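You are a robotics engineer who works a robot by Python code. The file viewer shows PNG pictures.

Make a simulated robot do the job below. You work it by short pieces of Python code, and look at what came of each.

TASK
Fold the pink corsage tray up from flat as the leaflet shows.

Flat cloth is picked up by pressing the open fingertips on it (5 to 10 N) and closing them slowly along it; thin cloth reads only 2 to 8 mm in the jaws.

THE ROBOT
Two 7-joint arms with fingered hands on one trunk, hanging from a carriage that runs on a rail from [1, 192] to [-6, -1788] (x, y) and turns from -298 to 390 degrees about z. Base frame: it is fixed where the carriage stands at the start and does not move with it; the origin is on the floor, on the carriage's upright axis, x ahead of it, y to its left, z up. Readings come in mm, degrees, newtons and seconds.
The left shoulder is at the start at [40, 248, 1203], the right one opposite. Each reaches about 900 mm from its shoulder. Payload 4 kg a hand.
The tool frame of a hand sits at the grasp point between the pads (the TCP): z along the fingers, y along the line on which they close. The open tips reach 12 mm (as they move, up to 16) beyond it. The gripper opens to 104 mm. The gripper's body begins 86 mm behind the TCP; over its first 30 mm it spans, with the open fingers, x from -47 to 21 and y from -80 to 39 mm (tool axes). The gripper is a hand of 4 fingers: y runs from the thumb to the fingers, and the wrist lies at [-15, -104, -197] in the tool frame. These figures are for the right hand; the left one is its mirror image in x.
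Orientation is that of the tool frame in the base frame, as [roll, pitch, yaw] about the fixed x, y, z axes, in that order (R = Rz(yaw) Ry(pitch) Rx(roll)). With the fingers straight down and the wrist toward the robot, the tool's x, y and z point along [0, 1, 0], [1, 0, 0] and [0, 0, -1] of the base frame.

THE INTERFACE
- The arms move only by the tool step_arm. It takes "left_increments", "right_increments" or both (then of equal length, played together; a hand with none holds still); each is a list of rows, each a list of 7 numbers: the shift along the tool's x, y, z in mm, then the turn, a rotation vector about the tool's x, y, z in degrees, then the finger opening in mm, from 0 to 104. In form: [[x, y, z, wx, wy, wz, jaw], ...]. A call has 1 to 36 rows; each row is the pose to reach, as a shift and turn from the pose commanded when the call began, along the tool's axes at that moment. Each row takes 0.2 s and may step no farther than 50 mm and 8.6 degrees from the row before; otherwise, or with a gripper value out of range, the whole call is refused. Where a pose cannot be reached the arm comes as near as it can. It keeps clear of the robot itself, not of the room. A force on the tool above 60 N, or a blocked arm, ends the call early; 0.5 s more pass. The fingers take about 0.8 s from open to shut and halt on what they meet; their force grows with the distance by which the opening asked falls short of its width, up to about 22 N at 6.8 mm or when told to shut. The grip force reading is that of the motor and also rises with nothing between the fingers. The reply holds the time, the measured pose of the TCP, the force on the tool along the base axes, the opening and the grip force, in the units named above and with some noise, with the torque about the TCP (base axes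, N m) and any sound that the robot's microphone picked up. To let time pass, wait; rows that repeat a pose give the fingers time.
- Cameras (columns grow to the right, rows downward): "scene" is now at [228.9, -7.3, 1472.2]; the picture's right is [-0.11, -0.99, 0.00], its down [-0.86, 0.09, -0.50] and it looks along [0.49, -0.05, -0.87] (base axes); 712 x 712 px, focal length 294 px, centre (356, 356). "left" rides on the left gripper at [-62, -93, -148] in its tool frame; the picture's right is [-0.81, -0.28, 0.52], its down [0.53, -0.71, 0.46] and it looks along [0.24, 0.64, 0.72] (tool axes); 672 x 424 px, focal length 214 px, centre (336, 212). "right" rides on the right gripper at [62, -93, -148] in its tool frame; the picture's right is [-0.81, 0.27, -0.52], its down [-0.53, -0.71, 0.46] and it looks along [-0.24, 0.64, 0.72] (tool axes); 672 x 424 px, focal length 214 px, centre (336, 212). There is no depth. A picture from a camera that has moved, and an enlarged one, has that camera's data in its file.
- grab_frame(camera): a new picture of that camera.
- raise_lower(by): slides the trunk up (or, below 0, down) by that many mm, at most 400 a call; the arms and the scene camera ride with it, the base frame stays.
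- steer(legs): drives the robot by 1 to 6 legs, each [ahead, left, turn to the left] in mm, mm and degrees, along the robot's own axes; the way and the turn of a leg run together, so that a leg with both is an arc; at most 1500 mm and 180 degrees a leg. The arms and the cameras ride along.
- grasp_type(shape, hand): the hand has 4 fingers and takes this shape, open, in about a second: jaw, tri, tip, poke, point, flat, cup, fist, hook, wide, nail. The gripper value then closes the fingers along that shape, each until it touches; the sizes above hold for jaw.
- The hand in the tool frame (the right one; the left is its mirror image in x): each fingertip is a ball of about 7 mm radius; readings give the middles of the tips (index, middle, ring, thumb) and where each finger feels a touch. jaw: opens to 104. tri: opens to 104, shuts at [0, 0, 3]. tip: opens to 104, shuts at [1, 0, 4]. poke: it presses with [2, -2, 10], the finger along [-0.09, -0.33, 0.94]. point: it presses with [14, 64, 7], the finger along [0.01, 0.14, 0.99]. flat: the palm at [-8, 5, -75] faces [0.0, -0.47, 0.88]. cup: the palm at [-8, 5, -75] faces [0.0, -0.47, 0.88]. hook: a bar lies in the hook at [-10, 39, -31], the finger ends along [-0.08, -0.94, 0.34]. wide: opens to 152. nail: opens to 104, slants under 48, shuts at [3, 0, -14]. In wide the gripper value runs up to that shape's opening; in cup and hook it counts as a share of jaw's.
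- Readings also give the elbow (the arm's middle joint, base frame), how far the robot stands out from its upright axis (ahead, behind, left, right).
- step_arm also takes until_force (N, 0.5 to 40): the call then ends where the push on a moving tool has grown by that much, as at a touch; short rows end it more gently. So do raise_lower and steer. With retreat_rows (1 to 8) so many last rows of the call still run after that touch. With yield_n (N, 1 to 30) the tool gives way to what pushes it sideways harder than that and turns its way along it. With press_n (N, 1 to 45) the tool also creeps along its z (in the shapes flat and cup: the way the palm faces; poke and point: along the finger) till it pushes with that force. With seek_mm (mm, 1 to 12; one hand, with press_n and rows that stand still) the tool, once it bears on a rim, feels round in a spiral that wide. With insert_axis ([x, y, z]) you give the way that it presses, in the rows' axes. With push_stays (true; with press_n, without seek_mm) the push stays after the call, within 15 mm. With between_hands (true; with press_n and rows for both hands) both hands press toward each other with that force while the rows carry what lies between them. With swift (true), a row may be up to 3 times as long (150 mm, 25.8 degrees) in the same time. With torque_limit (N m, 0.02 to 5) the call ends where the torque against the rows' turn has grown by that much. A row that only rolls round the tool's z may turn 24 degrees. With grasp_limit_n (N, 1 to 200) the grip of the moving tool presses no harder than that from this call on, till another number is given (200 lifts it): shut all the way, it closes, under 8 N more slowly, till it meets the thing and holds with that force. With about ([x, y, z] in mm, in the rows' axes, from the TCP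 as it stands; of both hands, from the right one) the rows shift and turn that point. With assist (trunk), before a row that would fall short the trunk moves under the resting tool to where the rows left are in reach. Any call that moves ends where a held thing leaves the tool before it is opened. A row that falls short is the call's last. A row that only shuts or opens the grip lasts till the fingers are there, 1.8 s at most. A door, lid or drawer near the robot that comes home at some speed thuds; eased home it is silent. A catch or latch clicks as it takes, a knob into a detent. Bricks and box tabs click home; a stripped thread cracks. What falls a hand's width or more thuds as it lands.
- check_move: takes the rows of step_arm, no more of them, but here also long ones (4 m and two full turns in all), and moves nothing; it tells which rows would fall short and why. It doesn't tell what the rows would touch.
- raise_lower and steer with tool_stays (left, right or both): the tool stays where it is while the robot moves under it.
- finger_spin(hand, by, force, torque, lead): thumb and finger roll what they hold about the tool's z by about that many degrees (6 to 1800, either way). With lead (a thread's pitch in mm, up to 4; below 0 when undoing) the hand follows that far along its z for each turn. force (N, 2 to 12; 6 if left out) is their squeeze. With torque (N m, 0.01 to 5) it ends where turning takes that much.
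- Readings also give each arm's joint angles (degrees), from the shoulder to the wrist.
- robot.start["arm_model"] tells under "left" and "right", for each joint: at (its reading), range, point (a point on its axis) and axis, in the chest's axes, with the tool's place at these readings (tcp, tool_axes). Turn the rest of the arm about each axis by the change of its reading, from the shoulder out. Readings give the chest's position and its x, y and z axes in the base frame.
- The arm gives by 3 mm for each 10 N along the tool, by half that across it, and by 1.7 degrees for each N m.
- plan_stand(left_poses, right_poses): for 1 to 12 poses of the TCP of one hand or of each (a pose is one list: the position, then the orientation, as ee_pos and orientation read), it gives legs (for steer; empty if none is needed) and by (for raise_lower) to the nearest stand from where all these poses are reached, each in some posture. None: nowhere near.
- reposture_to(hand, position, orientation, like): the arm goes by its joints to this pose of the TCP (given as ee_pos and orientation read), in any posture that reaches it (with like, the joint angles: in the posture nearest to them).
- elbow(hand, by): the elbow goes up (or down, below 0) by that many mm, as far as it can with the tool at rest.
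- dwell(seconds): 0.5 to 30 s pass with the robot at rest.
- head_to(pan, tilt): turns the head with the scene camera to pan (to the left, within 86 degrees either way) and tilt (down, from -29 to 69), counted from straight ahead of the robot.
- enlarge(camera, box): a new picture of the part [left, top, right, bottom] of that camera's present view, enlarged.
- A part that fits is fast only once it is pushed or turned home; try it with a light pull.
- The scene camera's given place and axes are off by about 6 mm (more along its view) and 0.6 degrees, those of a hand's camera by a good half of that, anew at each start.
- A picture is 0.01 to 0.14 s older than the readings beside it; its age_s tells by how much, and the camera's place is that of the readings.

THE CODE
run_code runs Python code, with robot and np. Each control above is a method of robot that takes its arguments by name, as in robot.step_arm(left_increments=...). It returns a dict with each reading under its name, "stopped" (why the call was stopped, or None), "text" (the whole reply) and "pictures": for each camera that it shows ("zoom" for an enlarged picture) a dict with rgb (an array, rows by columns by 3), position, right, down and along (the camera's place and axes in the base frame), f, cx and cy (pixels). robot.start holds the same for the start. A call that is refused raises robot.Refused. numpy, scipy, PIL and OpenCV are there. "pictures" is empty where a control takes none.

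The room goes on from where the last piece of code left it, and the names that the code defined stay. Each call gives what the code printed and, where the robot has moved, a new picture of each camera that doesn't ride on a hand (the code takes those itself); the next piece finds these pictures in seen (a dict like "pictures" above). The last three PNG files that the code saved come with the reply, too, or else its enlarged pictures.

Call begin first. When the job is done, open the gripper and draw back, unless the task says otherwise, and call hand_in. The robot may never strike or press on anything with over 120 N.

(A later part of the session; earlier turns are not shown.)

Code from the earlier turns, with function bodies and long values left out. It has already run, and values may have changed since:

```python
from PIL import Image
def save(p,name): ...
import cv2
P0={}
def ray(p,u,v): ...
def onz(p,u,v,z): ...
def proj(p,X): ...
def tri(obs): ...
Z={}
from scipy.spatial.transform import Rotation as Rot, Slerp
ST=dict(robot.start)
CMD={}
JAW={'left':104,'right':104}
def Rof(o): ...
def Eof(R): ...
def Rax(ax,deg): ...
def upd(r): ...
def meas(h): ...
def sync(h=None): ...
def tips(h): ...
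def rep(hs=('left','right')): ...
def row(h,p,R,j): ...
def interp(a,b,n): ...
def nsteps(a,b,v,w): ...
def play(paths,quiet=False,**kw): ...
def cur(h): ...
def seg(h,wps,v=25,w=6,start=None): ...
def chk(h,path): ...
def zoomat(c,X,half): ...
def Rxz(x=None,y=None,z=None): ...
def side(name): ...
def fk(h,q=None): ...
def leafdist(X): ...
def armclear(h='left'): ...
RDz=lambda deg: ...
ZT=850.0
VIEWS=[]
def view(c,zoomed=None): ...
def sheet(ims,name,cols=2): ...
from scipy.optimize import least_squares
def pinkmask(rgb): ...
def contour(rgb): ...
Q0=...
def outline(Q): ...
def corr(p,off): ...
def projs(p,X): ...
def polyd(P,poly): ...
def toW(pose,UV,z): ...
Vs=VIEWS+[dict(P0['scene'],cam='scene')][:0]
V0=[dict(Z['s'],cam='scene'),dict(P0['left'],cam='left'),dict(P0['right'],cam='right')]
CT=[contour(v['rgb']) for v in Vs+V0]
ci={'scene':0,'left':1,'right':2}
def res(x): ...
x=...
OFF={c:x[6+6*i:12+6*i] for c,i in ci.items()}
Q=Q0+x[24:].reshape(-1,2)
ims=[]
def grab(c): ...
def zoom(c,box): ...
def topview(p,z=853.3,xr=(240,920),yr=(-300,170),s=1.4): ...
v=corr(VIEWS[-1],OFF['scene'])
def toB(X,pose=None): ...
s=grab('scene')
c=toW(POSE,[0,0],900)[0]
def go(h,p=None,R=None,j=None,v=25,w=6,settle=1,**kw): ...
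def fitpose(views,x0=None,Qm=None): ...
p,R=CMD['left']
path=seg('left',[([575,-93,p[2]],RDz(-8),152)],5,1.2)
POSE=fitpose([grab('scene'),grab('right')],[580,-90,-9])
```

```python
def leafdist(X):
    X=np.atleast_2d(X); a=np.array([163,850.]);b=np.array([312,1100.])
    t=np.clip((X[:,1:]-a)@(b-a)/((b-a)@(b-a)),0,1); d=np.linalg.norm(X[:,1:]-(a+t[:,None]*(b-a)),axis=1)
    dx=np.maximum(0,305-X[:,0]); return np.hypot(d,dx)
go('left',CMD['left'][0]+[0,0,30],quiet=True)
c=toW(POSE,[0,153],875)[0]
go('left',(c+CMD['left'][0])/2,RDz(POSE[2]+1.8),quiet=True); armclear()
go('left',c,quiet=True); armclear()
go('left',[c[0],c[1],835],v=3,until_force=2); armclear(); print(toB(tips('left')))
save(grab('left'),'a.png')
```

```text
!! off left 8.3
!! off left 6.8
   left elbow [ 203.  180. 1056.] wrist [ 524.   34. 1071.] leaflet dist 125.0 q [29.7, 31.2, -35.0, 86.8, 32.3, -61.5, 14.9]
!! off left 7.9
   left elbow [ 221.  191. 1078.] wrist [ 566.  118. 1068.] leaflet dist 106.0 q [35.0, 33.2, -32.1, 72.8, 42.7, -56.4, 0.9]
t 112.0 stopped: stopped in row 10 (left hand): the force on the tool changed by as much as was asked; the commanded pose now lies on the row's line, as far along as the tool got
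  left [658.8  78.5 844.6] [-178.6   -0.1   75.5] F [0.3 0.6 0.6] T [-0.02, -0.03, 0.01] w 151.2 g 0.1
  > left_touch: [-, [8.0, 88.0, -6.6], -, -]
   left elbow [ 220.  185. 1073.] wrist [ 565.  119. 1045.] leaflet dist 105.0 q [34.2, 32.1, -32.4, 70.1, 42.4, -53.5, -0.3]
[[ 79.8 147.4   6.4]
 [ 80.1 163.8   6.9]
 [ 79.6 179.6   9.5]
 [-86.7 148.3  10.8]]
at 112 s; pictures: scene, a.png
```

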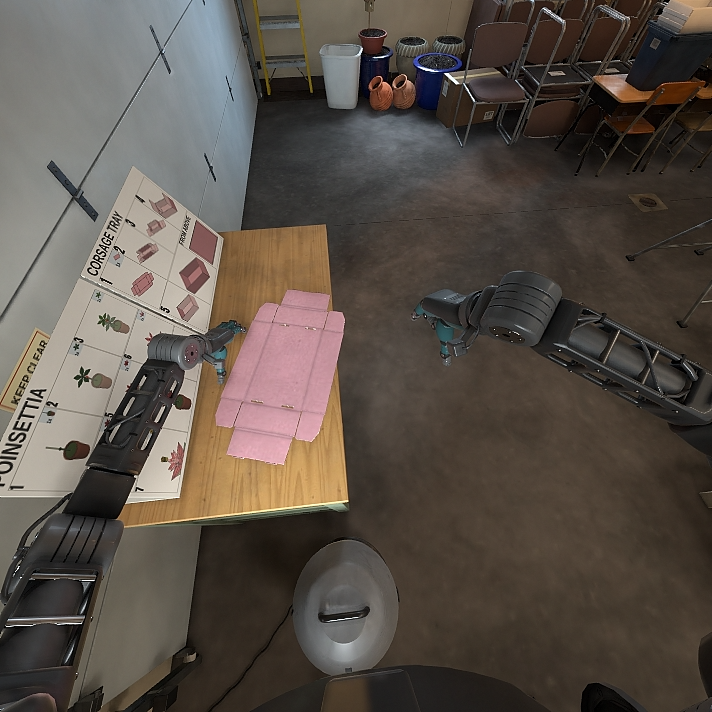

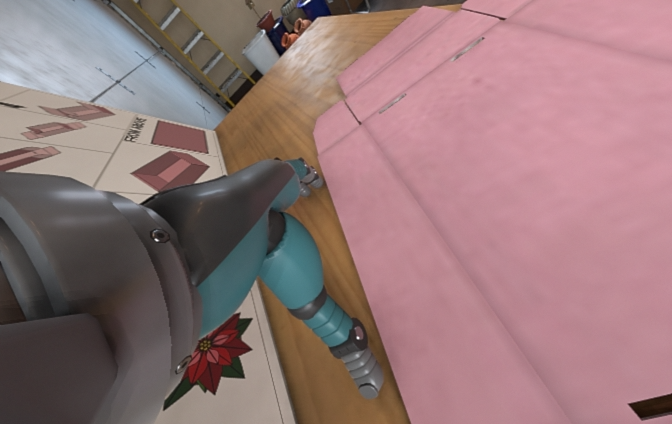

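```python
def upd(r):
    for k in ['left_touch','right_touch','left_mean force','right_mean force']: ST.pop(k,None)
    for k,v in r.items():
        if k!='pictures': ST[k]=v
    return r
def free(h): return h+'_touch' not in ST and np.linalg.norm(ST[h+'_wrist_force'])<2.5
def go(h,p=None,R=None,j=None,v=25,w=6,settle=1,fix=False,**kw):
    p=CMD[h][0] if p is None else p; R=CMD[h][1] if R is None else R
    if free(h): sync(h)
    path=seg(h,[(p,R,j)],v,w)
    if 'until_force' in kw: settle=0
    r=play({h:path+[path[-1]]*settle},**kw)
    if fix and not r['stopped'] and free(h): r=go(h,p,R,j,quiet=True)
    return r
Rl=RDz(POSE[2]+1.8)@Rax([1,0,0],0.3)
go('left',[c[0],c[1],853],Rl,fix=True); print(toB(tips('left')))
go('left',[c[0],c[1],835],Rl,v=2,until_force=2); print(toB(tips('left')))
z=CMD['left'][0][2]
tgt=np.array([570,-90,-6]); c1=toW(tgt,[-10,146],z)[0]
go('left',toW(POSE,[0,143],z)[0],v=3,quiet=True)
go('left',c1,Rax([0,0,1],tgt[2]-POSE[2])@Rl,v=4,w=1);print(toB(tips('left')))
POSE=fitpose([grab('scene'),grab('right')],tgt); save(grab('left'),'a.png')
```

```text
t 112.9 stopped: None
  left [661.8  79.7 854.8] [-179.8   -0.2   76. ] F [0.4 0.4 0.2] T [0.01, -0.01, 0.01] w 150.7 g 0.0
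[[ 84.  149.   15.9]
 [ 84.5 165.6  14.8]
 [ 83.8 181.3  18.9]
 [-82.5 150.2  16.9]]
t 115.4 stopped: stopped in row 7 (left hand): the force on the tool changed by as much as was asked; the commanded pose now lies on the row's line, as far along as the tool got
  left [663.2  80.6 844.3] [-179.6    0.    75.8] F [-0.3  1.4 -0.5] T [-0.01, 0.0, 0.03] w 151.1 g 0.0
[[ 83.2 151.1   7.5]
 [ 83.3 167.8   7.2]
 [ 82.8 183.3  10.6]
 [-83.3 151.1   9.1]]
t 121.4 stopped: None
  left [574.9  55.8 845.1] [-179.6    0.1   85.8] F [0.6 0.5 1. ] T [-0.02, -0.09, 0.02] w 151.6 g 0.1
  > left_touch: [[-6.8, 83.0, -8.9], [6.6, 81.8, -9.1], -, -]
[[   4.   117.6    9.9]
 [   1.6  133.9    8. ]
 [  -1.6  149.1   11.4]
 [-160.3   89.8   11.7]]
pose [603.1 -72.2 -13.8] inl 0.65
at 121 s; pictures: scene, a.png
```

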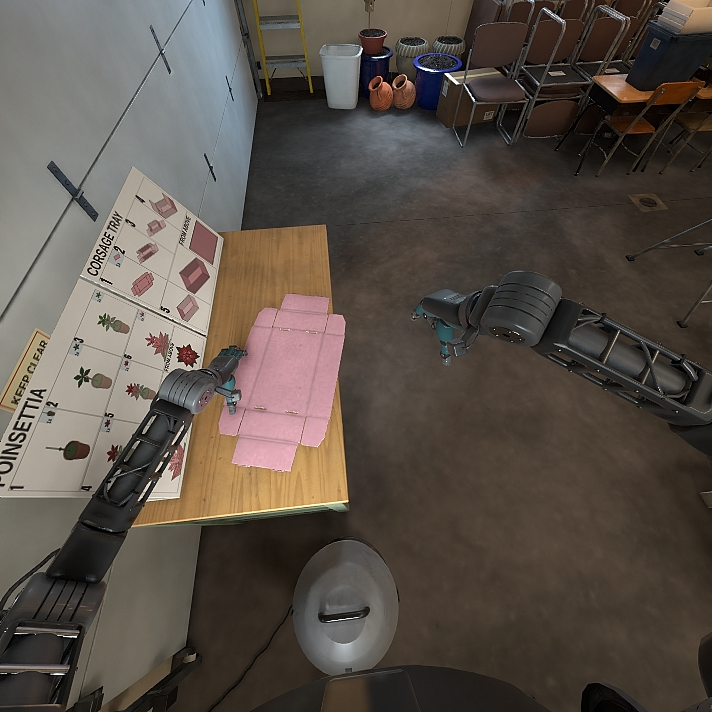

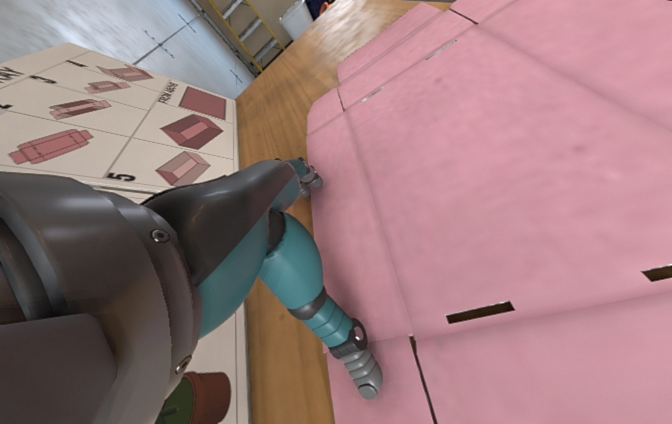

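```python
go('left',CMD['left'][0]+[0,0,90],quiet=True)
upd(robot.grasp_type(shape='flat',hand='left')); JAW['left']=104; print(ST['left_fingertips'],ST['left_gripper_width'])
def atp(R,X,loc): return np.array(X,float)-R@np.array(loc,float)
# palm direction in tool: (0,.88,.47) is 28 deg below horizontal at RD
Rf=RDz(-25)@Rax([1,0,0],5)
tm=np.array(ST['left_fingertips'][1]); print(Rf@np.array([0,.88,.47]),np.array(ST['left_fingertips'])@Rf.T)
X=toW(POSE,[-55,0],853+7)[0]
go('left',atp(Rf,X+[0,0,25],tm),Rf); armclear(); print(toB(tips('left')))
save(zoomat('right',X,130),'a.png')
```

```text
[[-11.3, 96.0, -23.6], [11.5, 105.6, -19.3], [32.5, 95.5, -22.9], [-53.6, 50.7, -48.3]] 96.0
[ 0.8 -0.4 -0.5] [[ 83.8 -51.5  15.1]
 [101.7 -34.7  10. ]
 [101.8 -11.6  14.5]
 [ 26.9 -71.7  43.7]]
t 125.6 stopped: None
  left [448.2 -23.2 874.1] [-175.3   -0.3   65.4] F [-0.1  1.3  0. ] T [-0.01, 0.01, -0.01] w 96.0 g 0.1
   left elbow [  98.  245. 1059.] wrist [ 373.   25. 1081.] leaflet dist 151.0 q [8.0, 45.1, -31.2, 119.1, 32.3, -66.6, 18.8]
[[ -68.3  -18.8   39.7]
 [ -55.     1.9   34.7]
 [ -59.1   24.5   40.5]
 [-109.7  -40.    66. ]]
at 126 s; pictures: scene, a.png
```

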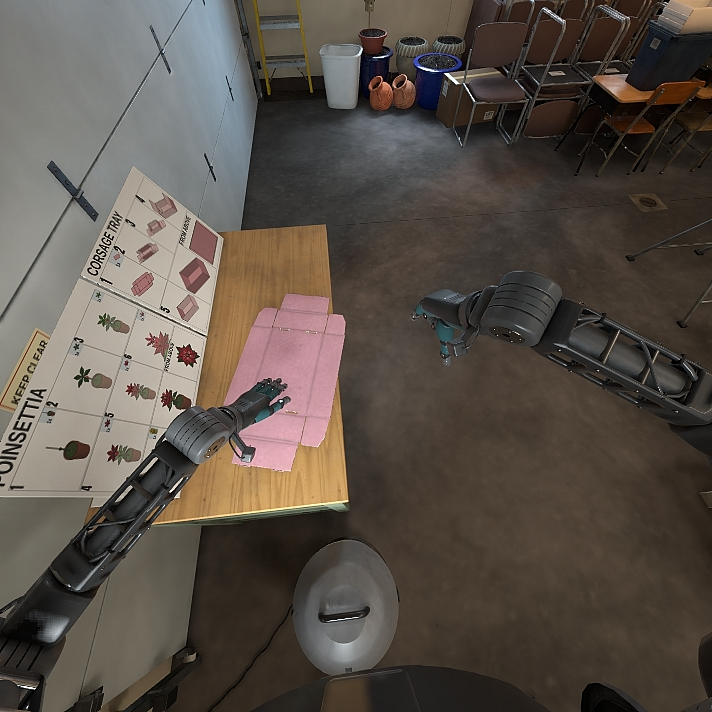

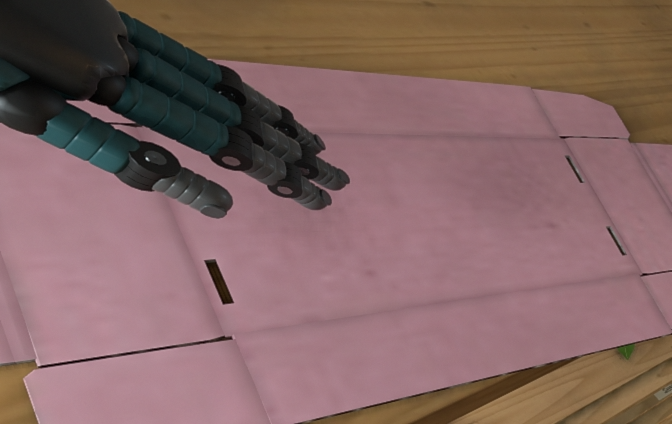

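```python
Rf=RDz(-25)@Rax([1,0,0],-5)
go('left',atp(Rf,X+[0,0,15],tm),Rf,quiet=True)
go('left',atp(Rf,X+[0,0,-12],tm),Rf,v=2,until_force=4); print(toB(tips('left')))
p,R=CMD['left']; X0=p+R@tm
tgt=np.array([530,-113,0]); X1=toW(tgt,[-55,0],X0[2])[0]; R1=Rax([0,0,1],-POSE[2])@R
pm=atp(R1,X1,tm); path=seg('left',[(pm,R1)],4,1)
n=len(path)//2
play({'left':path[:n]}); print(toB(tips('left')))
POSE=fitpose([grab('scene'),grab('right')],(tgt+POSE)/2)
```

```text
t 129.8 stopped: stopped in row 14 (left hand): the force on the tool changed by as much as was asked; the commanded pose now lies on the row's line, as far along as the tool got
  left [450.9 -27.9 823.5] [174.5   0.1  64.9] F [-0.4  0.4  2.4] T [-0.06, -0.2, 0.04] w 96.0 g 0.1
  > left_touch: [-, [10.8, 108.7, -16.3], [33.8, 97.0, -18.1], -]
[[ -69.   -23.     7.5]
 [ -51.8   -3.     6.4]
 [ -58.7   20.6    6.7]
 [-114.6  -42.4   25.8]]
!! off left 5.6
t 133.1 stopped: None
  left [412.2 -64.2 828.7] [174.4   0.3  71.9] F [1.  1.4 3.2] T [-0.06, -0.29, 0.08] w 96.0 g 0.0
  > left_touch: [-, [10.8, 104.9, -13.8], -, -]
[[ -95.1  -56.3   12.9]
 [ -82.2  -34.5    7.8]
 [ -90.1  -11.7   11.9]
 [-137.9  -81.    31.3]]
pose [591.8 -79.3 -12.9] inl 0.49
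at 133 s; pictures: scene
```

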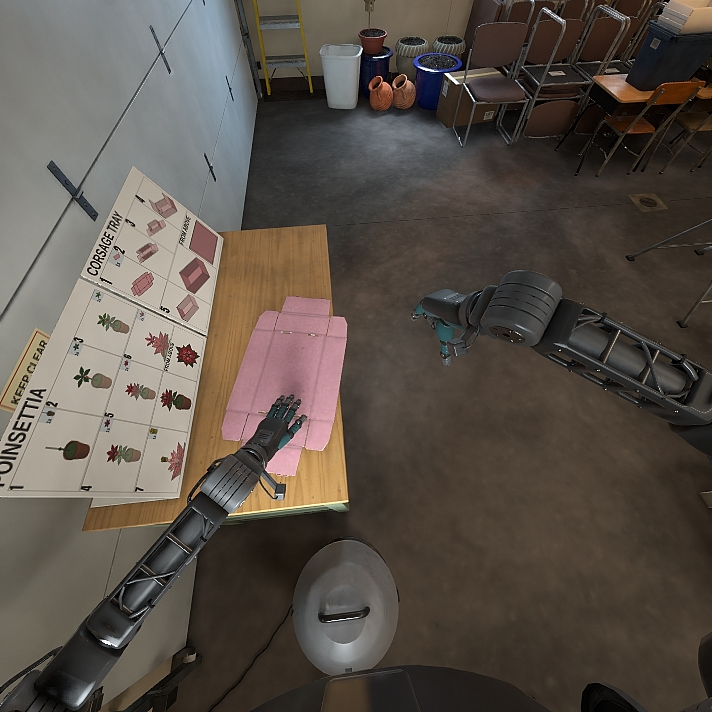

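```python
_play=play
def play(paths,quiet=False,**kw):
    r=_play(paths,quiet=True,**kw)
    if r['stopped']:
        txt=ST['text']; upd(robot.dwell(seconds=0.5)); ST['stopped']=r['stopped']; ST['text']=txt
        for h in paths: sync(h)
    if not quiet: rep(list(paths))
    return r
def shape(h,s):
    upd(robot.grasp_type(shape=s,hand=h)); JAW[h]=152 if s=='wide' else 104
go('left',CMD['left'][0]+[0,0,80],quiet=True)
POSE=fitpose([grab('scene'),grab('right')])
shape('left','poke'); shape('right','flat')
PK={'left':np.array([-2.8,1.5,3.5]),'right':np.array([2.4,2.5,4.2])}
def hold(h,uv,R,N=10,above=25):
    X=toW(POSE,uv,853+7.5)[0]
    go(h,atp(R,X+[0,0,above],PK[h]),R,quiet=True)
    go(h,atp(R,X+[0,0,-8],PK[h]),R,v=3,until_force=3,quiet=True)
    play({h:[cur(h)]*5},press_n=N,push_stays=True); print('held at',toB(tips(h))[0])
Rh=RDz(-25)@Rax([1,0,0],-10)
print(Rh@[0.09,-.33,.94])
hold('left',[60,10],Rh); armclear()
FT={'left':np.array([11.5,105.6,-19.3]),'right':np.array([-11,104.5,-18.5])}
def Rflat(head,pitch): return RDz(head)@Rax([1,0,0],pitch-28)
Rr=Rflat(55,12); print(Rr@[0,.88,.47])
X=toW(POSE,[108,-175],885)[0]
path=seg('right',[(atp(Rr,X,FT['right']),Rr)]); print(chk('right',path))
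```

```text
pose [591.5 -79.6 -13. ] inl 0.46
[-0.1  0.1 -1. ]
t 143.4 stopped: None
  left [653.7 -79.2 863.1] [169.2   0.3  65.2] F [-0.9 -0.7  9.6] T [-0.05, 0.03, 0.0] w 0.0 g 0.1
  > left_touch: [[-4.9, 2.1, 9.1], -, -, -]
held at [59.  11.8 11. ]
   left elbow [ 212.  137. 1037.] wrist [ 534.   -7. 1036.] leaflet dist 144.0 q [29.5, 23.1, -34.9, 80.0, 32.4, -45.9, 2.7]
[ 0.6  0.8 -0.2]
every row is in reach
right fingertips at the last pose, as now bent (base frame): [[631.0, -270.0, 888.0], [655.0, -274.0, 887.0], [668.0, -294.0, 888.0], [583.0, -290.0, 899.0]]
at 143 s; pictures: scene
```

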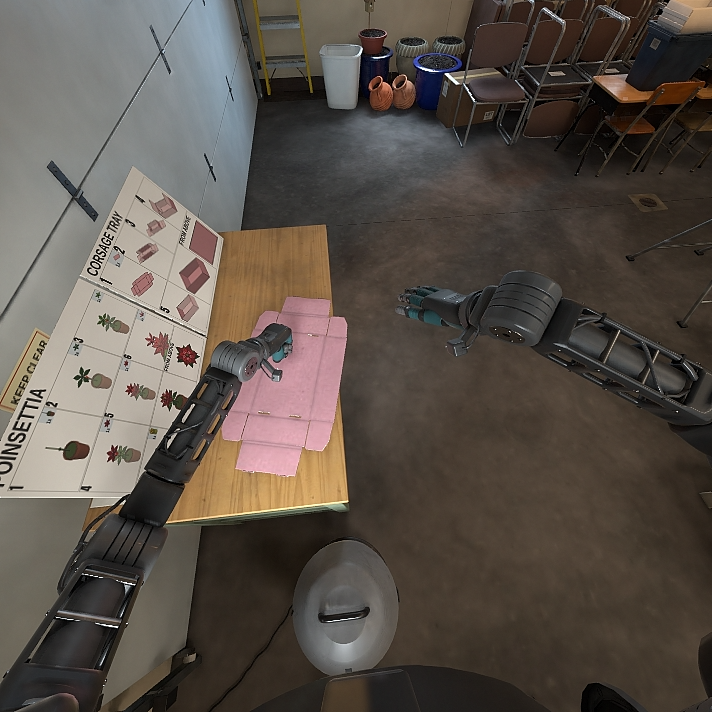

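```python
go('right',atp(Rr,X,FT['right']),Rr,quiet=True)
X=toW(POSE,[108,-160],836)[0]
go('right',atp(Rr,X,FT['right']),Rr,v=10,until_force=3); print(toB(tips('right')),tips('right'),ST['right_joint angles'])
save(zoomat('scene',X,60),'a.png'); save(grab('right'),'b.png')
```

```text
t 149.4 stopped: None
  right [ 600.5 -332.2  790.9] [163.9   0.1 145.1] F [ 0.6 -0.6 -0.8] T [-0.01, 0.03, -0.02] w 0.0 g 0.0
  > left_touch: [[-5.4, 3.9, 10.5], -, -, -]
[[  86.7 -159.9   -9.7]
 [ 110.9 -158.6  -10.7]
 [ 128.1 -175.3   -8.6]
 [  44.4 -190.4    1.1]] [[ 640.  -254.9  840.3]
 [ 663.8 -259.1  839.3]
 [ 676.9 -279.2  841.4]
 [ 591.9 -275.1  851.1]] [41.9, 33.8, -67.9, 69.2, 99.1, -25.1, -54.0]
at 149 s; pictures: scene, a.png, b.png
```

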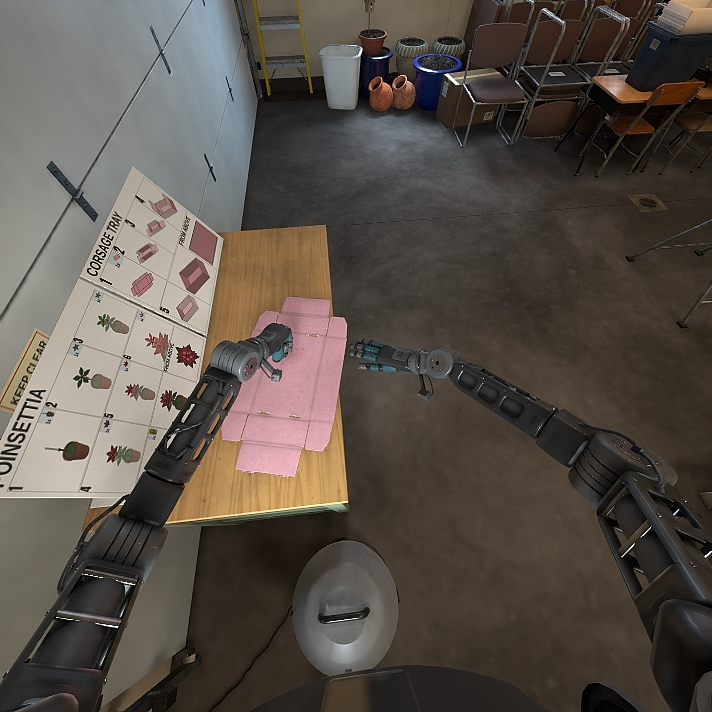

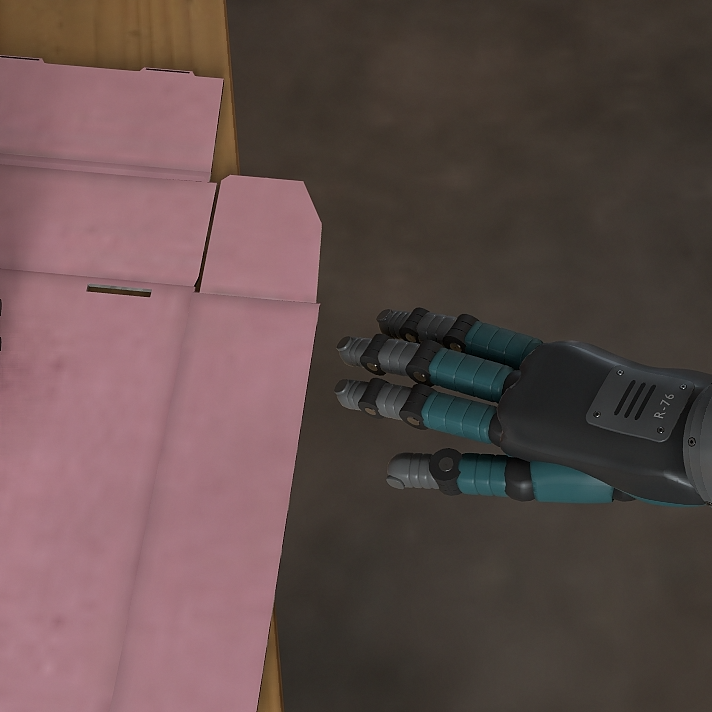

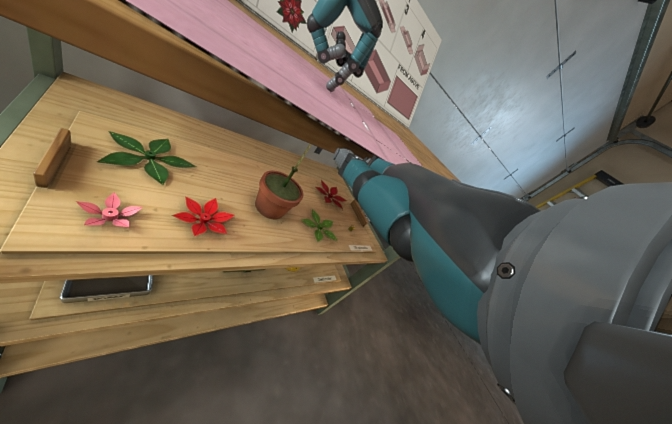

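```python
def arcpt(side,u,th,r=50,d=9.5,pose=None):
    t=np.radians(th); v=78+r*np.cos(t)+d*np.sin(t); z=2+r*np.sin(t)-d*np.cos(t)
    return toW(POSE if pose is None else pose,[u,side*v],ZT+z)[0]
def tippath(h,pts,R,loc,v=8,w=4):
    Rs=R if isinstance(R,list) else [R]*len(pts)
    if free(h): sync(h)
    return seg(h,[(atp(r_,X,loc),r_) for X,r_ in zip(pts,Rs)],v,w)
def force(h):
    r=upd(robot.dwell(seconds=0.8)); return np.array(r[h+'_mean force'])
go('right',atp(Rr,toW(POSE,[108,-158],833)[0],FT['right']),Rr,v=5,quiet=True)
go('right',atp(Rr,toW(POSE,[108,-129],833)[0],FT['right']),Rr,v=5,until_force=3); print(toB(tips('right')))
F0=force('right'); print(F0)
for th in [10,25,45]:
    play({'right':tippath('right',[arcpt(-1,108,th)],Rr,FT['right'],v=5)},until_force=8)
    print(th,np.round(force('right')-F0,2).tolist(),toB(tips('right'))[1],ST['left_wrist_force'])
save(zoomat('scene',toW(POSE,[0,0],860)[0],100),'a.png'); save(grab('right'),'b.png')
```

```text
t 151.8 stopped: None
  right [ 604.4 -300.   785.6] [164.2   0.1 145. ] F [-0.4 -0.8 -1.1] T [0.01, 0.05, 0.01] w 0.0 g 0.1
  > left_touch: [[-5.8, -6.1, 8.0], -, -, -]
  > right_touch: [-, [-8.5, 96.9, -41.1], -, -]
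[[  83.5 -127.4  -15.5]
 [ 108.3 -126.1  -17. ]
 [ 124.9 -142.9  -14.4]
 [  41.2 -157.8   -4.4]]
[-0.3 -0.8 -0.8]
t 153.9 stopped: None
  right [ 604.1 -300.9  801.1] [164.6   0.1 145. ] F [-0.4 -1.3 -3.8] T [-0.18, 0.08, 0.03] w 95.8 g 0.1
  > left_touch: [[-6.4, -5.9, 8.1], -, -, -]
  > right_touch: [[13.4, 89.2, -41.7], [-9.2, 98.6, -38.4], -, -]
10 [-0.21, 0.38, -2.96] [ 108.5 -128.2   -5.7] [1.7, -0.7, 10.1]
t 155.7 stopped: None
  right [ 604.  -300.2  815. ] [164.6   0.3 145.1] F [ 0.  -0.1 -4.2] T [-0.3, 0.11, -0.01] w 95.8 g 0.1
  > left_touch: [[-7.6, -6.1, 8.8], -, -, -]
  > right_touch: [[13.2, 90.2, -42.5], -, -, -]
25 [0.23, 0.07, -3.38] [ 107.2 -125.6   11.7] [-0.5, 0.3, 10.1]
t 157.8 stopped: None
  right [ 605.8 -293.5  830.7] [164.4   0.2 144.9] F [ 0.2 -3.7 -4.6] T [-0.1, 0.06, -0.06] w 0.0 g 0.0
  > left_touch: [[-7.6, -5.9, 7.0], -, -, -]
  > right_touch: [[13.1, 90.2, -41.4], -, -, -]
45 [0.04, -1.83, -2.68] [ 109.1 -120.5   27.5] [0.8, 2.1, 10.3]
at 159 s; pictures: scene, a.png, b.png
```

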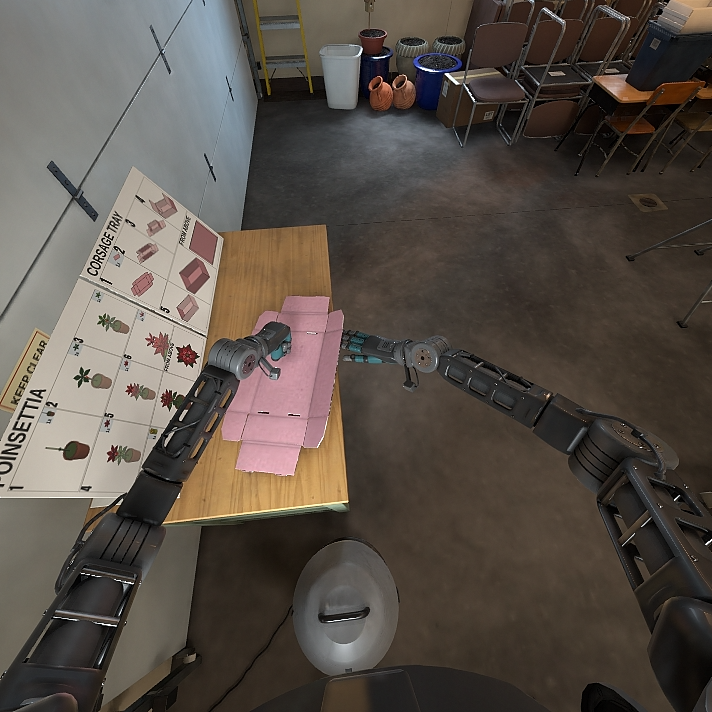

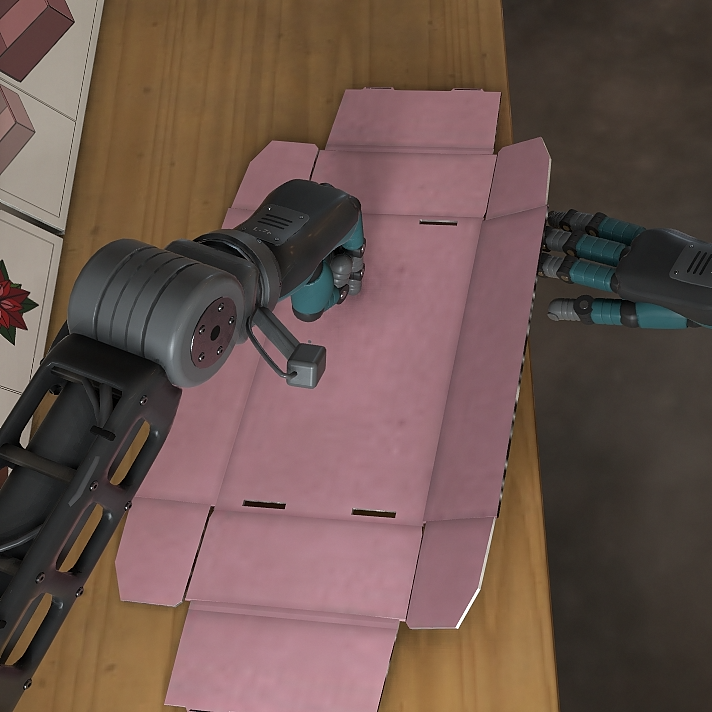

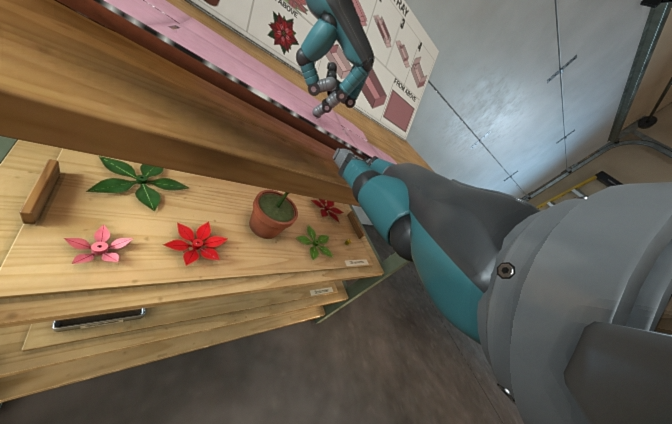

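```python
SL=np.array([(su*121,sv*40) for su in(-1,1) for sv in(-1,1)],float)
def slotpose(p,x0=None,tol=22,verbose=True):
    x0=np.array(POSE if x0 is None else x0,float)
    m=1-pinkmask(p['rgb']); n,lab,st,cen=cv2.connectedComponentsWithStats(m)
    obs=[]
    for i in range(1,n):
        if st[i,4]>3000 or st[i,4]<8: continue
        ys,xs=np.nonzero(lab==i); W_=np.array([onz(p,a+.5,b+.5,853.0) for a,b in zip(xs,ys)]); B=toB(W_,x0)[:,:2]
        cb=B.mean(0); d=np.linalg.norm(SL-cb,axis=1); k=d.argmin(); L=np.ptp(B[:,1])
        if d[k]<tol and 24<L<38 and np.ptp(B[:,0])<16: obs.append((k,W_.mean(0)[:2]))
    if len(obs)<2: print('slots found',obs); return x0
    f=lambda x:np.concatenate([toW(x,SL[k],0)[0,:2]-w for k,w in obs])
    x=least_squares(f,x0).x
    if verbose: print('pose',x,'slots',[k for k,_ in obs],'res',abs(f(x)).max().round(1))
    return x
ANG=dict(wL=0,wR=45,eNL=0,eNR=0,eFL=0,eFR=0,N=0,F=0,sN=0,sF=0,fN=0,fF=0)
def panels(pose,A):
    out={}; zt=2.5
    def W(P): P=np.array(P,float); return toW(pose,P[:,:2],ZT+P[:,2])
    out['floor']=W([(-125.5,-78,zt),(125.5,-78,zt),(125.5,78,zt),(-125.5,78,zt)])
    for s,sn in((1,'L'),(-1,'R')):
        t=np.radians(A['w'+sn]); o=np.array([0,s*78,zt]); up=np.array([0,s*np.cos(t),np.sin(t)]); nn=np.array([0,-s*np.sin(t),np.cos(t)]); U=np.array([1.,0,0])
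        out['w'+sn]=W([o+U*a+up*b for a,b in[(-125,0),(125,0),(125,59.5),(-125,59.5)]])
        for e,en in((-1,'N'),(1,'F')):
            f=np.radians(A['e'+en+sn]); d=e*U*np.cos(f)+nn*np.sin(f)
            out['e'+en+sn]=W([o+e*U*124.5+d*a+up*b for a,b in[(0,1.5),(66,1.5),(70.5,5.5),(70.5,42.3),(46.5,54.5),(0,57.5)]])
    for e,en in((-1,'N'),(1,'F')):
        o=np.array([e*125.5,0,zt]); t=0; V=np.array([0,1.,0])
        for key,L,w0,w1 in((en,65,76.5,76.5),('s'+en,5.5,72.5,72.5),('f'+en,60.5,72.5,69.5)):
            t+=np.radians(A[key]); d=np.array([e*np.cos(t),0,np.sin(t)])
            out[key]=W([o-V*w0,o+V*w0,o+d*L+V*w1,o+d*L-V*w1]); o=o+d*L
    return out
def overlay(p,pose=None,A=None):
    im=p['rgb'].copy()
    for k,P in panels(POSE if pose is None else pose,ANG if A is None else A).items():
        if ((P-p['position'])@p['along']).min()<5: continue
        cv2.polylines(im,[(projs(p,P)*8-4).astype('i4')],True,(0,255,0),1,cv2.LINE_AA,3)
    return im
def look(half=105): return zoomat('scene',toW(POSE,[0,0],865)[0],half)
print(slotpose(corr(VIEWS[-1],OFF['scene']),[620,-68,-16]))
v=look(); POSE=slotpose(v); Image.fromarray(overlay(v)).save('a.png'); print(toB(tips('left')),toB(tips('right')))
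```

```text
pose [620.9 -67.9 -15.7] slots [np.int64(3), np.int64(2), np.int64(1), np.int64(0)] res 0.3
[620.9 -67.9 -15.7]
pose [597.4 -77.3 -12.1] slots [np.int64(2), np.int64(1), np.int64(0)] res 3.0
[[49.4  9.6 15.1]
 [46.7 23.8 62.1]
 [46.1 39.8 69.1]
 [45.4  8.6 57.2]] [[  75.7 -127.3   29.5]
 [ 101.9 -125.7   27.5]
 [ 117.8 -141.8   31.1]
 [  33.9 -154.9   41.4]]
at 159 s; pictures: a.png
```

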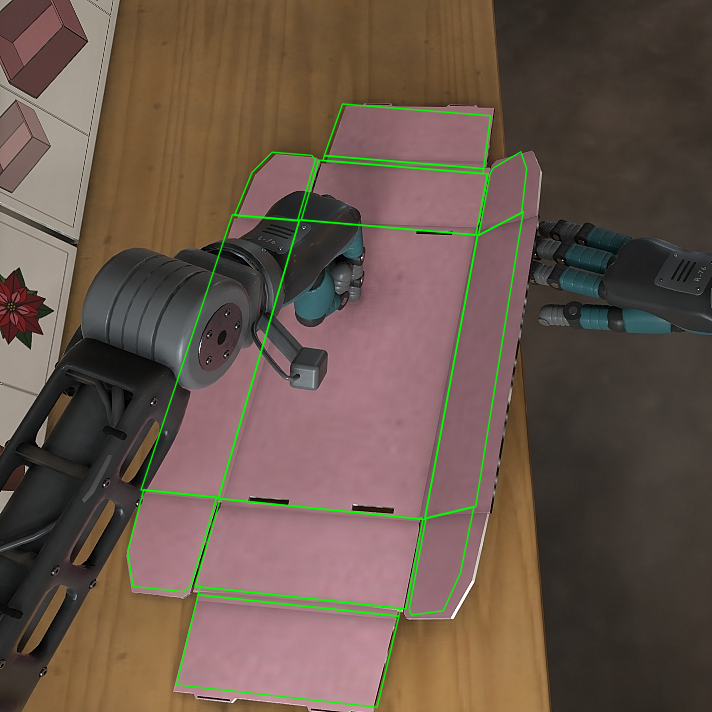

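```python
print(ST['left_fingertips'])
sync('left'); play({'left':[cur('left')]*6},press_n=15,push_stays=True); print(toB(tips('left'))[0],ST['left_fingertips'][0])
v=look(); POSE=slotpose(v)
for th,u in [(55,90),(72,72),(90,62)]:
    play({'right':tippath('right',[arcpt(-1,u,th)],Rr,FT['right'],v=5)},until_force=10)
    print(th,np.round(force('right')-F0,2).tolist(),toB(tips('right'))[1],ST['left_wrist_force'],toB(tips('left'))[0])
    v=look(); POSE=slotpose(v)
ANG['wR']=90; Image.fromarray(overlay(v)).save('a.png'); save(grab('right'),'b.png')
```

```text
[[-3.8, -7.0, 0.4], [9.2, -4.0, -46.9], [24.7, -6.8, -54.6], [-5.8, -2.8, -41.6]]
t 160.2 stopped: None
  left [656.5 -76.8 867.1] [168.9   0.3  64.9] F [ 1.9  1.7 13.9] T [-0.03, 0.05, 0.0] w 0.0 g 0.1
  > left_touch: [[-7.4, -6.5, 7.5], -, -, -]
  > right_touch: [[14.2, 90.8, -42.6], -, -, -]
[49.1 11.  16.9] [-3.8, -7.8, -1.3]
pose [596.6 -77.8 -12.2] slots [np.int64(2), np.int64(1), np.int64(0)] res 2.3
t 161.7 stopped: None
  right [ 598.  -281.8  837.9] [164.7  -0.1 144.3] F [ 1.1 -7.  -5.4] T [-0.08, 0.25, -0.3] w 95.9 g 0.1
  > left_touch: [[-6.6, -9.4, 7.1], -, -, -]
  > right_touch: [[15.3, 99.1, -30.2], [-5.6, 109.4, -23.7], -, -]
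55 [0.79, -4.43, -4.23] [  91.5 -113.4   33.3] [2.1, 4.5, 14.4] [47.3 12.2 15.3]
pose [593.1 -73.4 -13.9] slots [np.int64(2), np.int64(1), np.int64(0)] res 2.1
t 164.6 stopped: None
  right [ 575.5 -263.9  847.2] [164.7  -0.1 144.1] F [-0.1 -6.1 -4.4] T [-0.07, 0.24, -0.41] w 0.2 g 0.0
  > left_touch: [[-7.9, -8.7, 6.7], -, -, -]
  > right_touch: [[18.1, 103.9, -25.6], [-6.1, 113.6, -17.9], -, -]
72 [-0.56, -4.57, -3.64] [  71.2 -100.4   44.6] [-1.1, 4.6, 11.8] [50.1  9.8 11.2]
pose [589.3 -74.1 -15.1] slots [np.int64(2), np.int64(1), np.int64(0)] res 0.4
t 167.2 stopped: None
  right [ 565.5 -246.8  855.6] [164.   -0.1 144.2] F [ 0.  -5.1 -2.2] T [0.18, 0.05, -0.31] w 95.8 g 0.2
  > left_touch: [[-7.1, -8.7, 5.8], -, -, -]
  > right_touch: [-, [-7.3, 116.2, -22.3], -, -]
90 [0.84, -3.7, 0.71] [ 64.4 -86.6  52.9] [-0.5, 3.7, 14.3] [55.2 14.4 10.9]
pose [589.3 -73.9 -14.9] slots [np.int64(2), np.int64(1), np.int64(0)] res 0.3
at 168 s; pictures: scene, a.png, b.png
```

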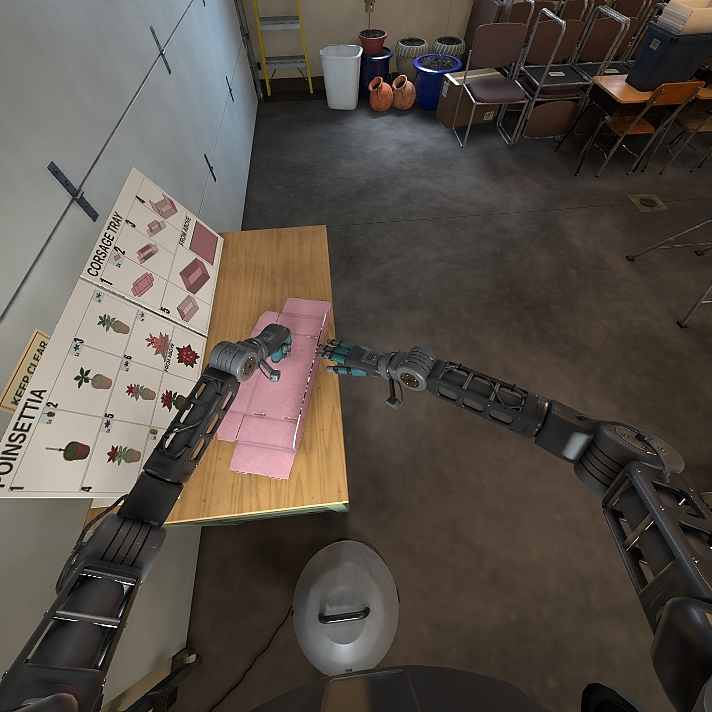

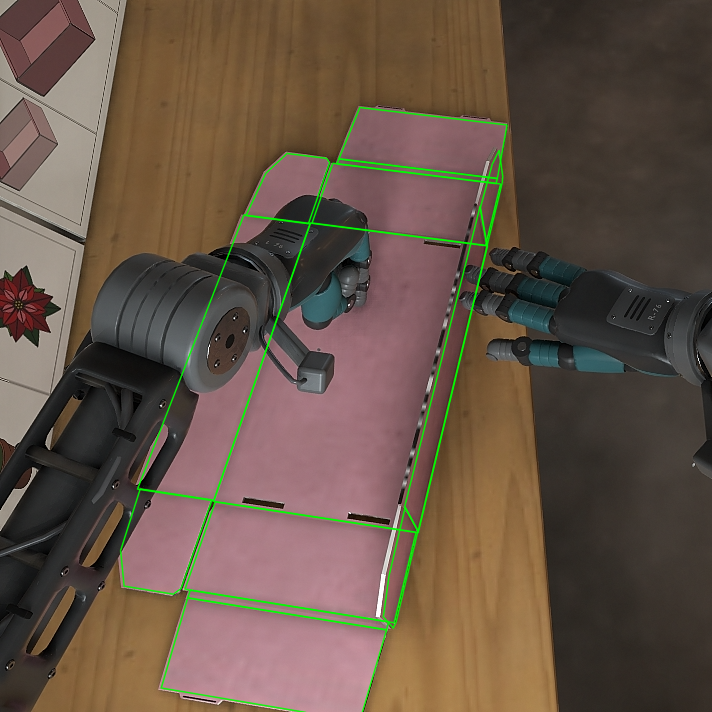

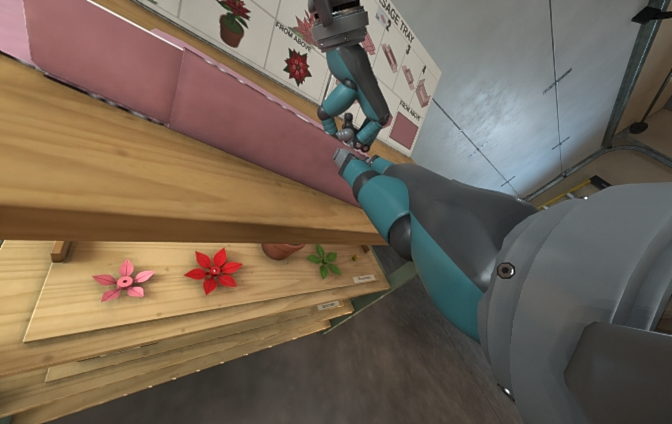

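```python
def edge_angle(p,uv,side):
    # angle of a long wall from a pixel on its top edge
    best=None
    for th in np.arange(0,170,.25):
        t=np.radians(th); P=toW(POSE,[[-125,side*(78+59.5*np.cos(t))],[125,side*(78+59.5*np.cos(t))]],ZT+2+59.5*np.sin(t)); a,b=projs(p,P)
        d=abs((b-a)[0]*(uv[1]-a[1])-(b-a)[1]*(uv[0]-a[0]))/np.linalg.norm(b-a)
        if best is None or d<best[0]: best=(d,th)
    return best[1]
print(edge_angle(v,(422,420),-1))
for th,u in [(110,60)]:
    play({'right':tippath('right',[arcpt(-1,u,100),arcpt(-1,u,th)],Rr,FT['right'],v=4)},until_force=10)
    print(th,np.round(force('right')-F0,2).tolist(),toB(tips('right'))[1],ST['left_wrist_force'],toB(tips('left'))[0])
v1=look(); POSE=slotpose(v1)
play({'right':tippath('right',[arcpt(-1,60,90,52),arcpt(-1,60,60,55,20)],Rr,FT['right'],v=6)})
upd(robot.dwell(seconds=1)); v2=look(); POSE=slotpose(v2)
sheet([overlay(v1),overlay(v2)],'a.png')
```

```text
93.25
t 169.7 stopped: None
  right [ 566.5 -227.9  857.7] [163.5   0.1 144.7] F [ 0.1 -2.8 -0.5] T [0.18, -0.08, -0.21] w 95.8 g 0.0
  > left_touch: [[-7.0, -8.7, 6.1], -, -, -]
  > right_touch: [-, [-6.7, 116.4, -22.5], -, -]
110 [-0.45, -2.04, 1.53] [ 61.6 -66.1  58.6] [-1.1, 2.6, 15.2] [55.8 12.7 11.7]
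slots found [(np.int64(1), array([482.7,  -3.7]))]
t 173.8 stopped: None
  right [ 551.5 -277.8  841.5] [164.    0.1 144.9] F [ 1.1 -0.6  0.2] T [0.0, 0.01, -0.02] w 95.8 g 0.0
  > left_touch: [[-7.5, -7.4, 7.6], -, -, -]
pose [589.5 -73.8 -14.9] slots [np.int64(2), np.int64(1), np.int64(0)] res 0.3
at 175 s; pictures: scene, a.png
```

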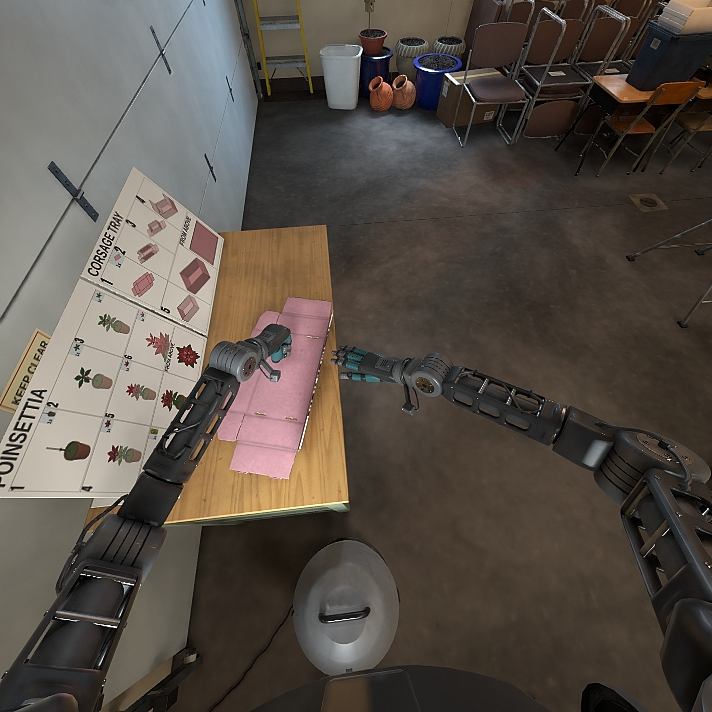

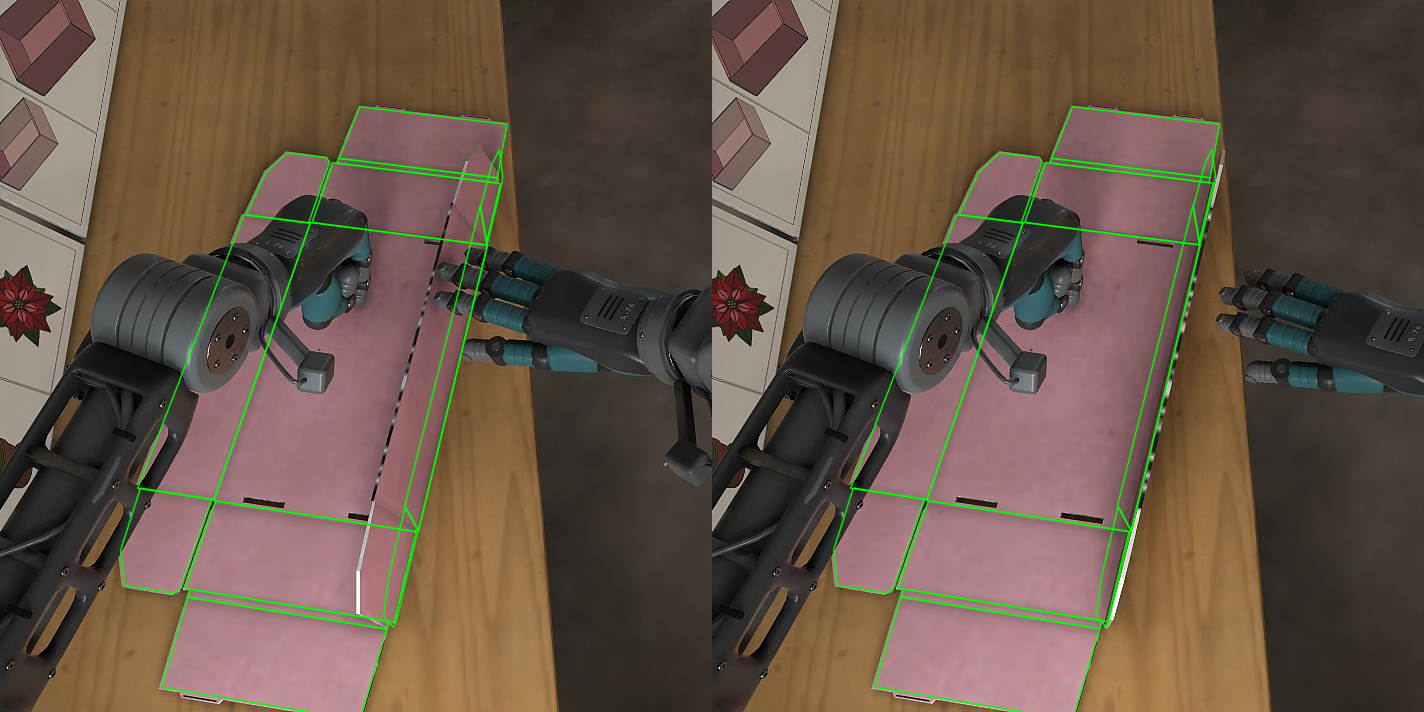

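```python
print(edge_angle(v1,(397,410),-1),edge_angle(v2,(1167-712,410),-1))
```

```text
114.0 73.25
at 175 s; pictures: none, as the robot has not moved
```

```python
Rr2=Rflat(60,25)
pts=[arcpt(-1,60,70,46,14),arcpt(-1,60,90,45),arcpt(-1,60,110,44),arcpt(-1,60,131,44)]
play({'right':tippath('right',pts,[Rr,Rr,Rr2,Rr2],FT['right'],v=5,w=2.5)},until_force=12)
print(np.round(force('right')-F0,2).tolist(),toB(tips('right')),ST['left_wrist_force'])
v1=look()
play({'right':tippath('right',[arcpt(-1,60,110,46),arcpt(-1,60,90,48),arcpt(-1,60,60,55,20)],Rr2,FT['right'],v=6)})
upd(robot.dwell(seconds=1)); v2=look(); POSE=slotpose(v2)
sheet([overlay(v1),overlay(v2)],'a.png')
```

```text
!! off right 4.0
t 178.9 stopped: None
  right [ 572.6 -231.5  868.6] [176.7  -0.1 149.7] F [-2.1 -4.6  2.7] T [0.26, -0.17, -0.12] w 95.8 g 0.1
  > left_touch: [[-7.9, -7.6, 7.4], -, -, -]
  > right_touch: [-, [-6.7, 114.4, -20.9], -, -]
[-1.64, -3.95, 2.78] [[ 38.4 -61.2  49.4]
 [ 63.8 -56.4  46. ]
 [ 81.7 -71.2  48.9]
 [  1.1 -92.4  68.6]] [-1.8, 3.4, 15.7]
t 182.6 stopped: None
  right [ 555.2 -293.   865.2] [177.1  -0.2 149.8] F [0.7 0.4 0.2] T [0.02, -0.01, 0.01] w 95.8 g 0.1
  > left_touch: [[-7.3, -8.1, 6.9], -, -, -]
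pose [589.6 -73.9 -14.8] slots [np.int64(2), np.int64(1), np.int64(0)] res 0.5
at 184 s; pictures: scene, a.png
```

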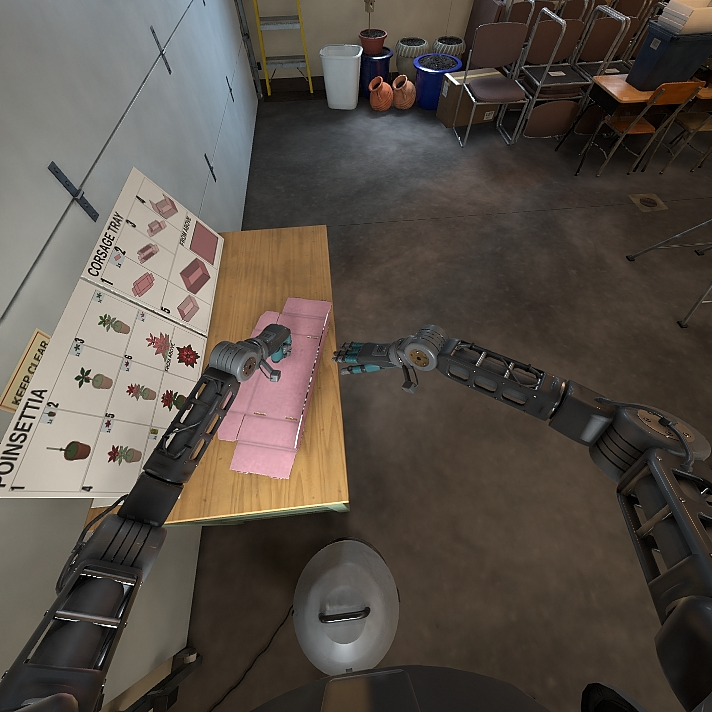

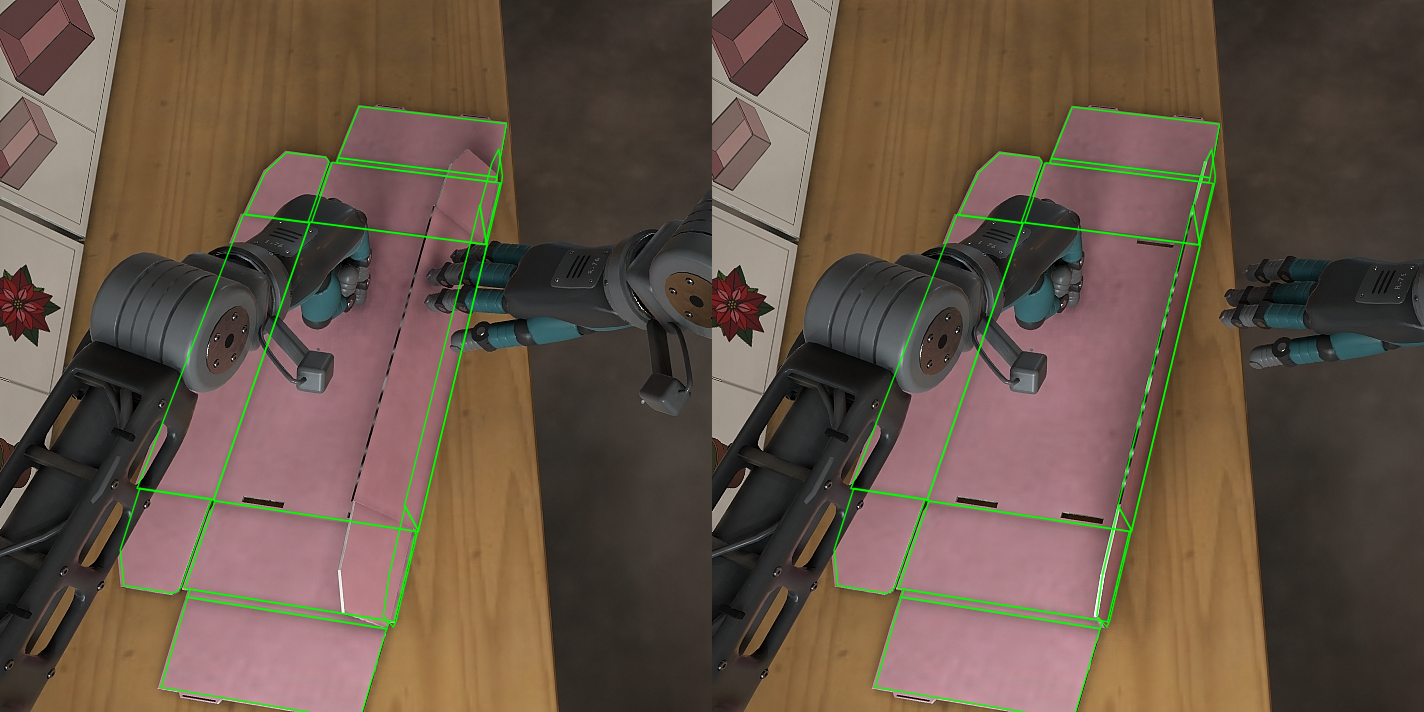

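```python
print(edge_angle(v1,(378,410),-1),edge_angle(v2,(1143-712,410),-1))
sync('left'); go('left',CMD['left'][0]+[0,0,130],quiet=True)
go('right',[520,-400,1020],RDz(40),quiet=True)
shape('left','jaw'); shape('right','jaw'); go('left',j=45,quiet=True)
v=look(); POSE=slotpose(v)
G=toW(POSE,[0,-78],ZT+38)[0]; print(G)
sync()
a=POSE[2]
path=seg('left',[(G+[0,0,90],RDz(a+45)),(G+[0,0,90],RDz(a+90)),(G,None),(G+[0,0,70],None)],25,7)
print(chk('left',path)); armclear()
```

```text
133.0 89.5
!! off left 11.0
pose [589.6 -73.8 -14.9] slots [np.int64(3), np.int64(2), np.int64(1), np.int64(0)] res 0.6
[ 569.6 -149.1  888. ]
every row is in reach
left fingertips at the last pose, as now bent (base frame): [[584.0, -121.0, 955.0], [567.0, -117.0, 955.0], [551.0, -111.0, 959.0], [562.0, -180.0, 956.0]]
   left elbow [ 235.  156. 1068.] wrist [ 535.   -2. 1166.] leaflet dist 137.0 q [36.1, 26.3, -31.6, 92.1, 35.9, -62.3, 6.2]
at 192 s; pictures: scene, 229_zoom.png
```

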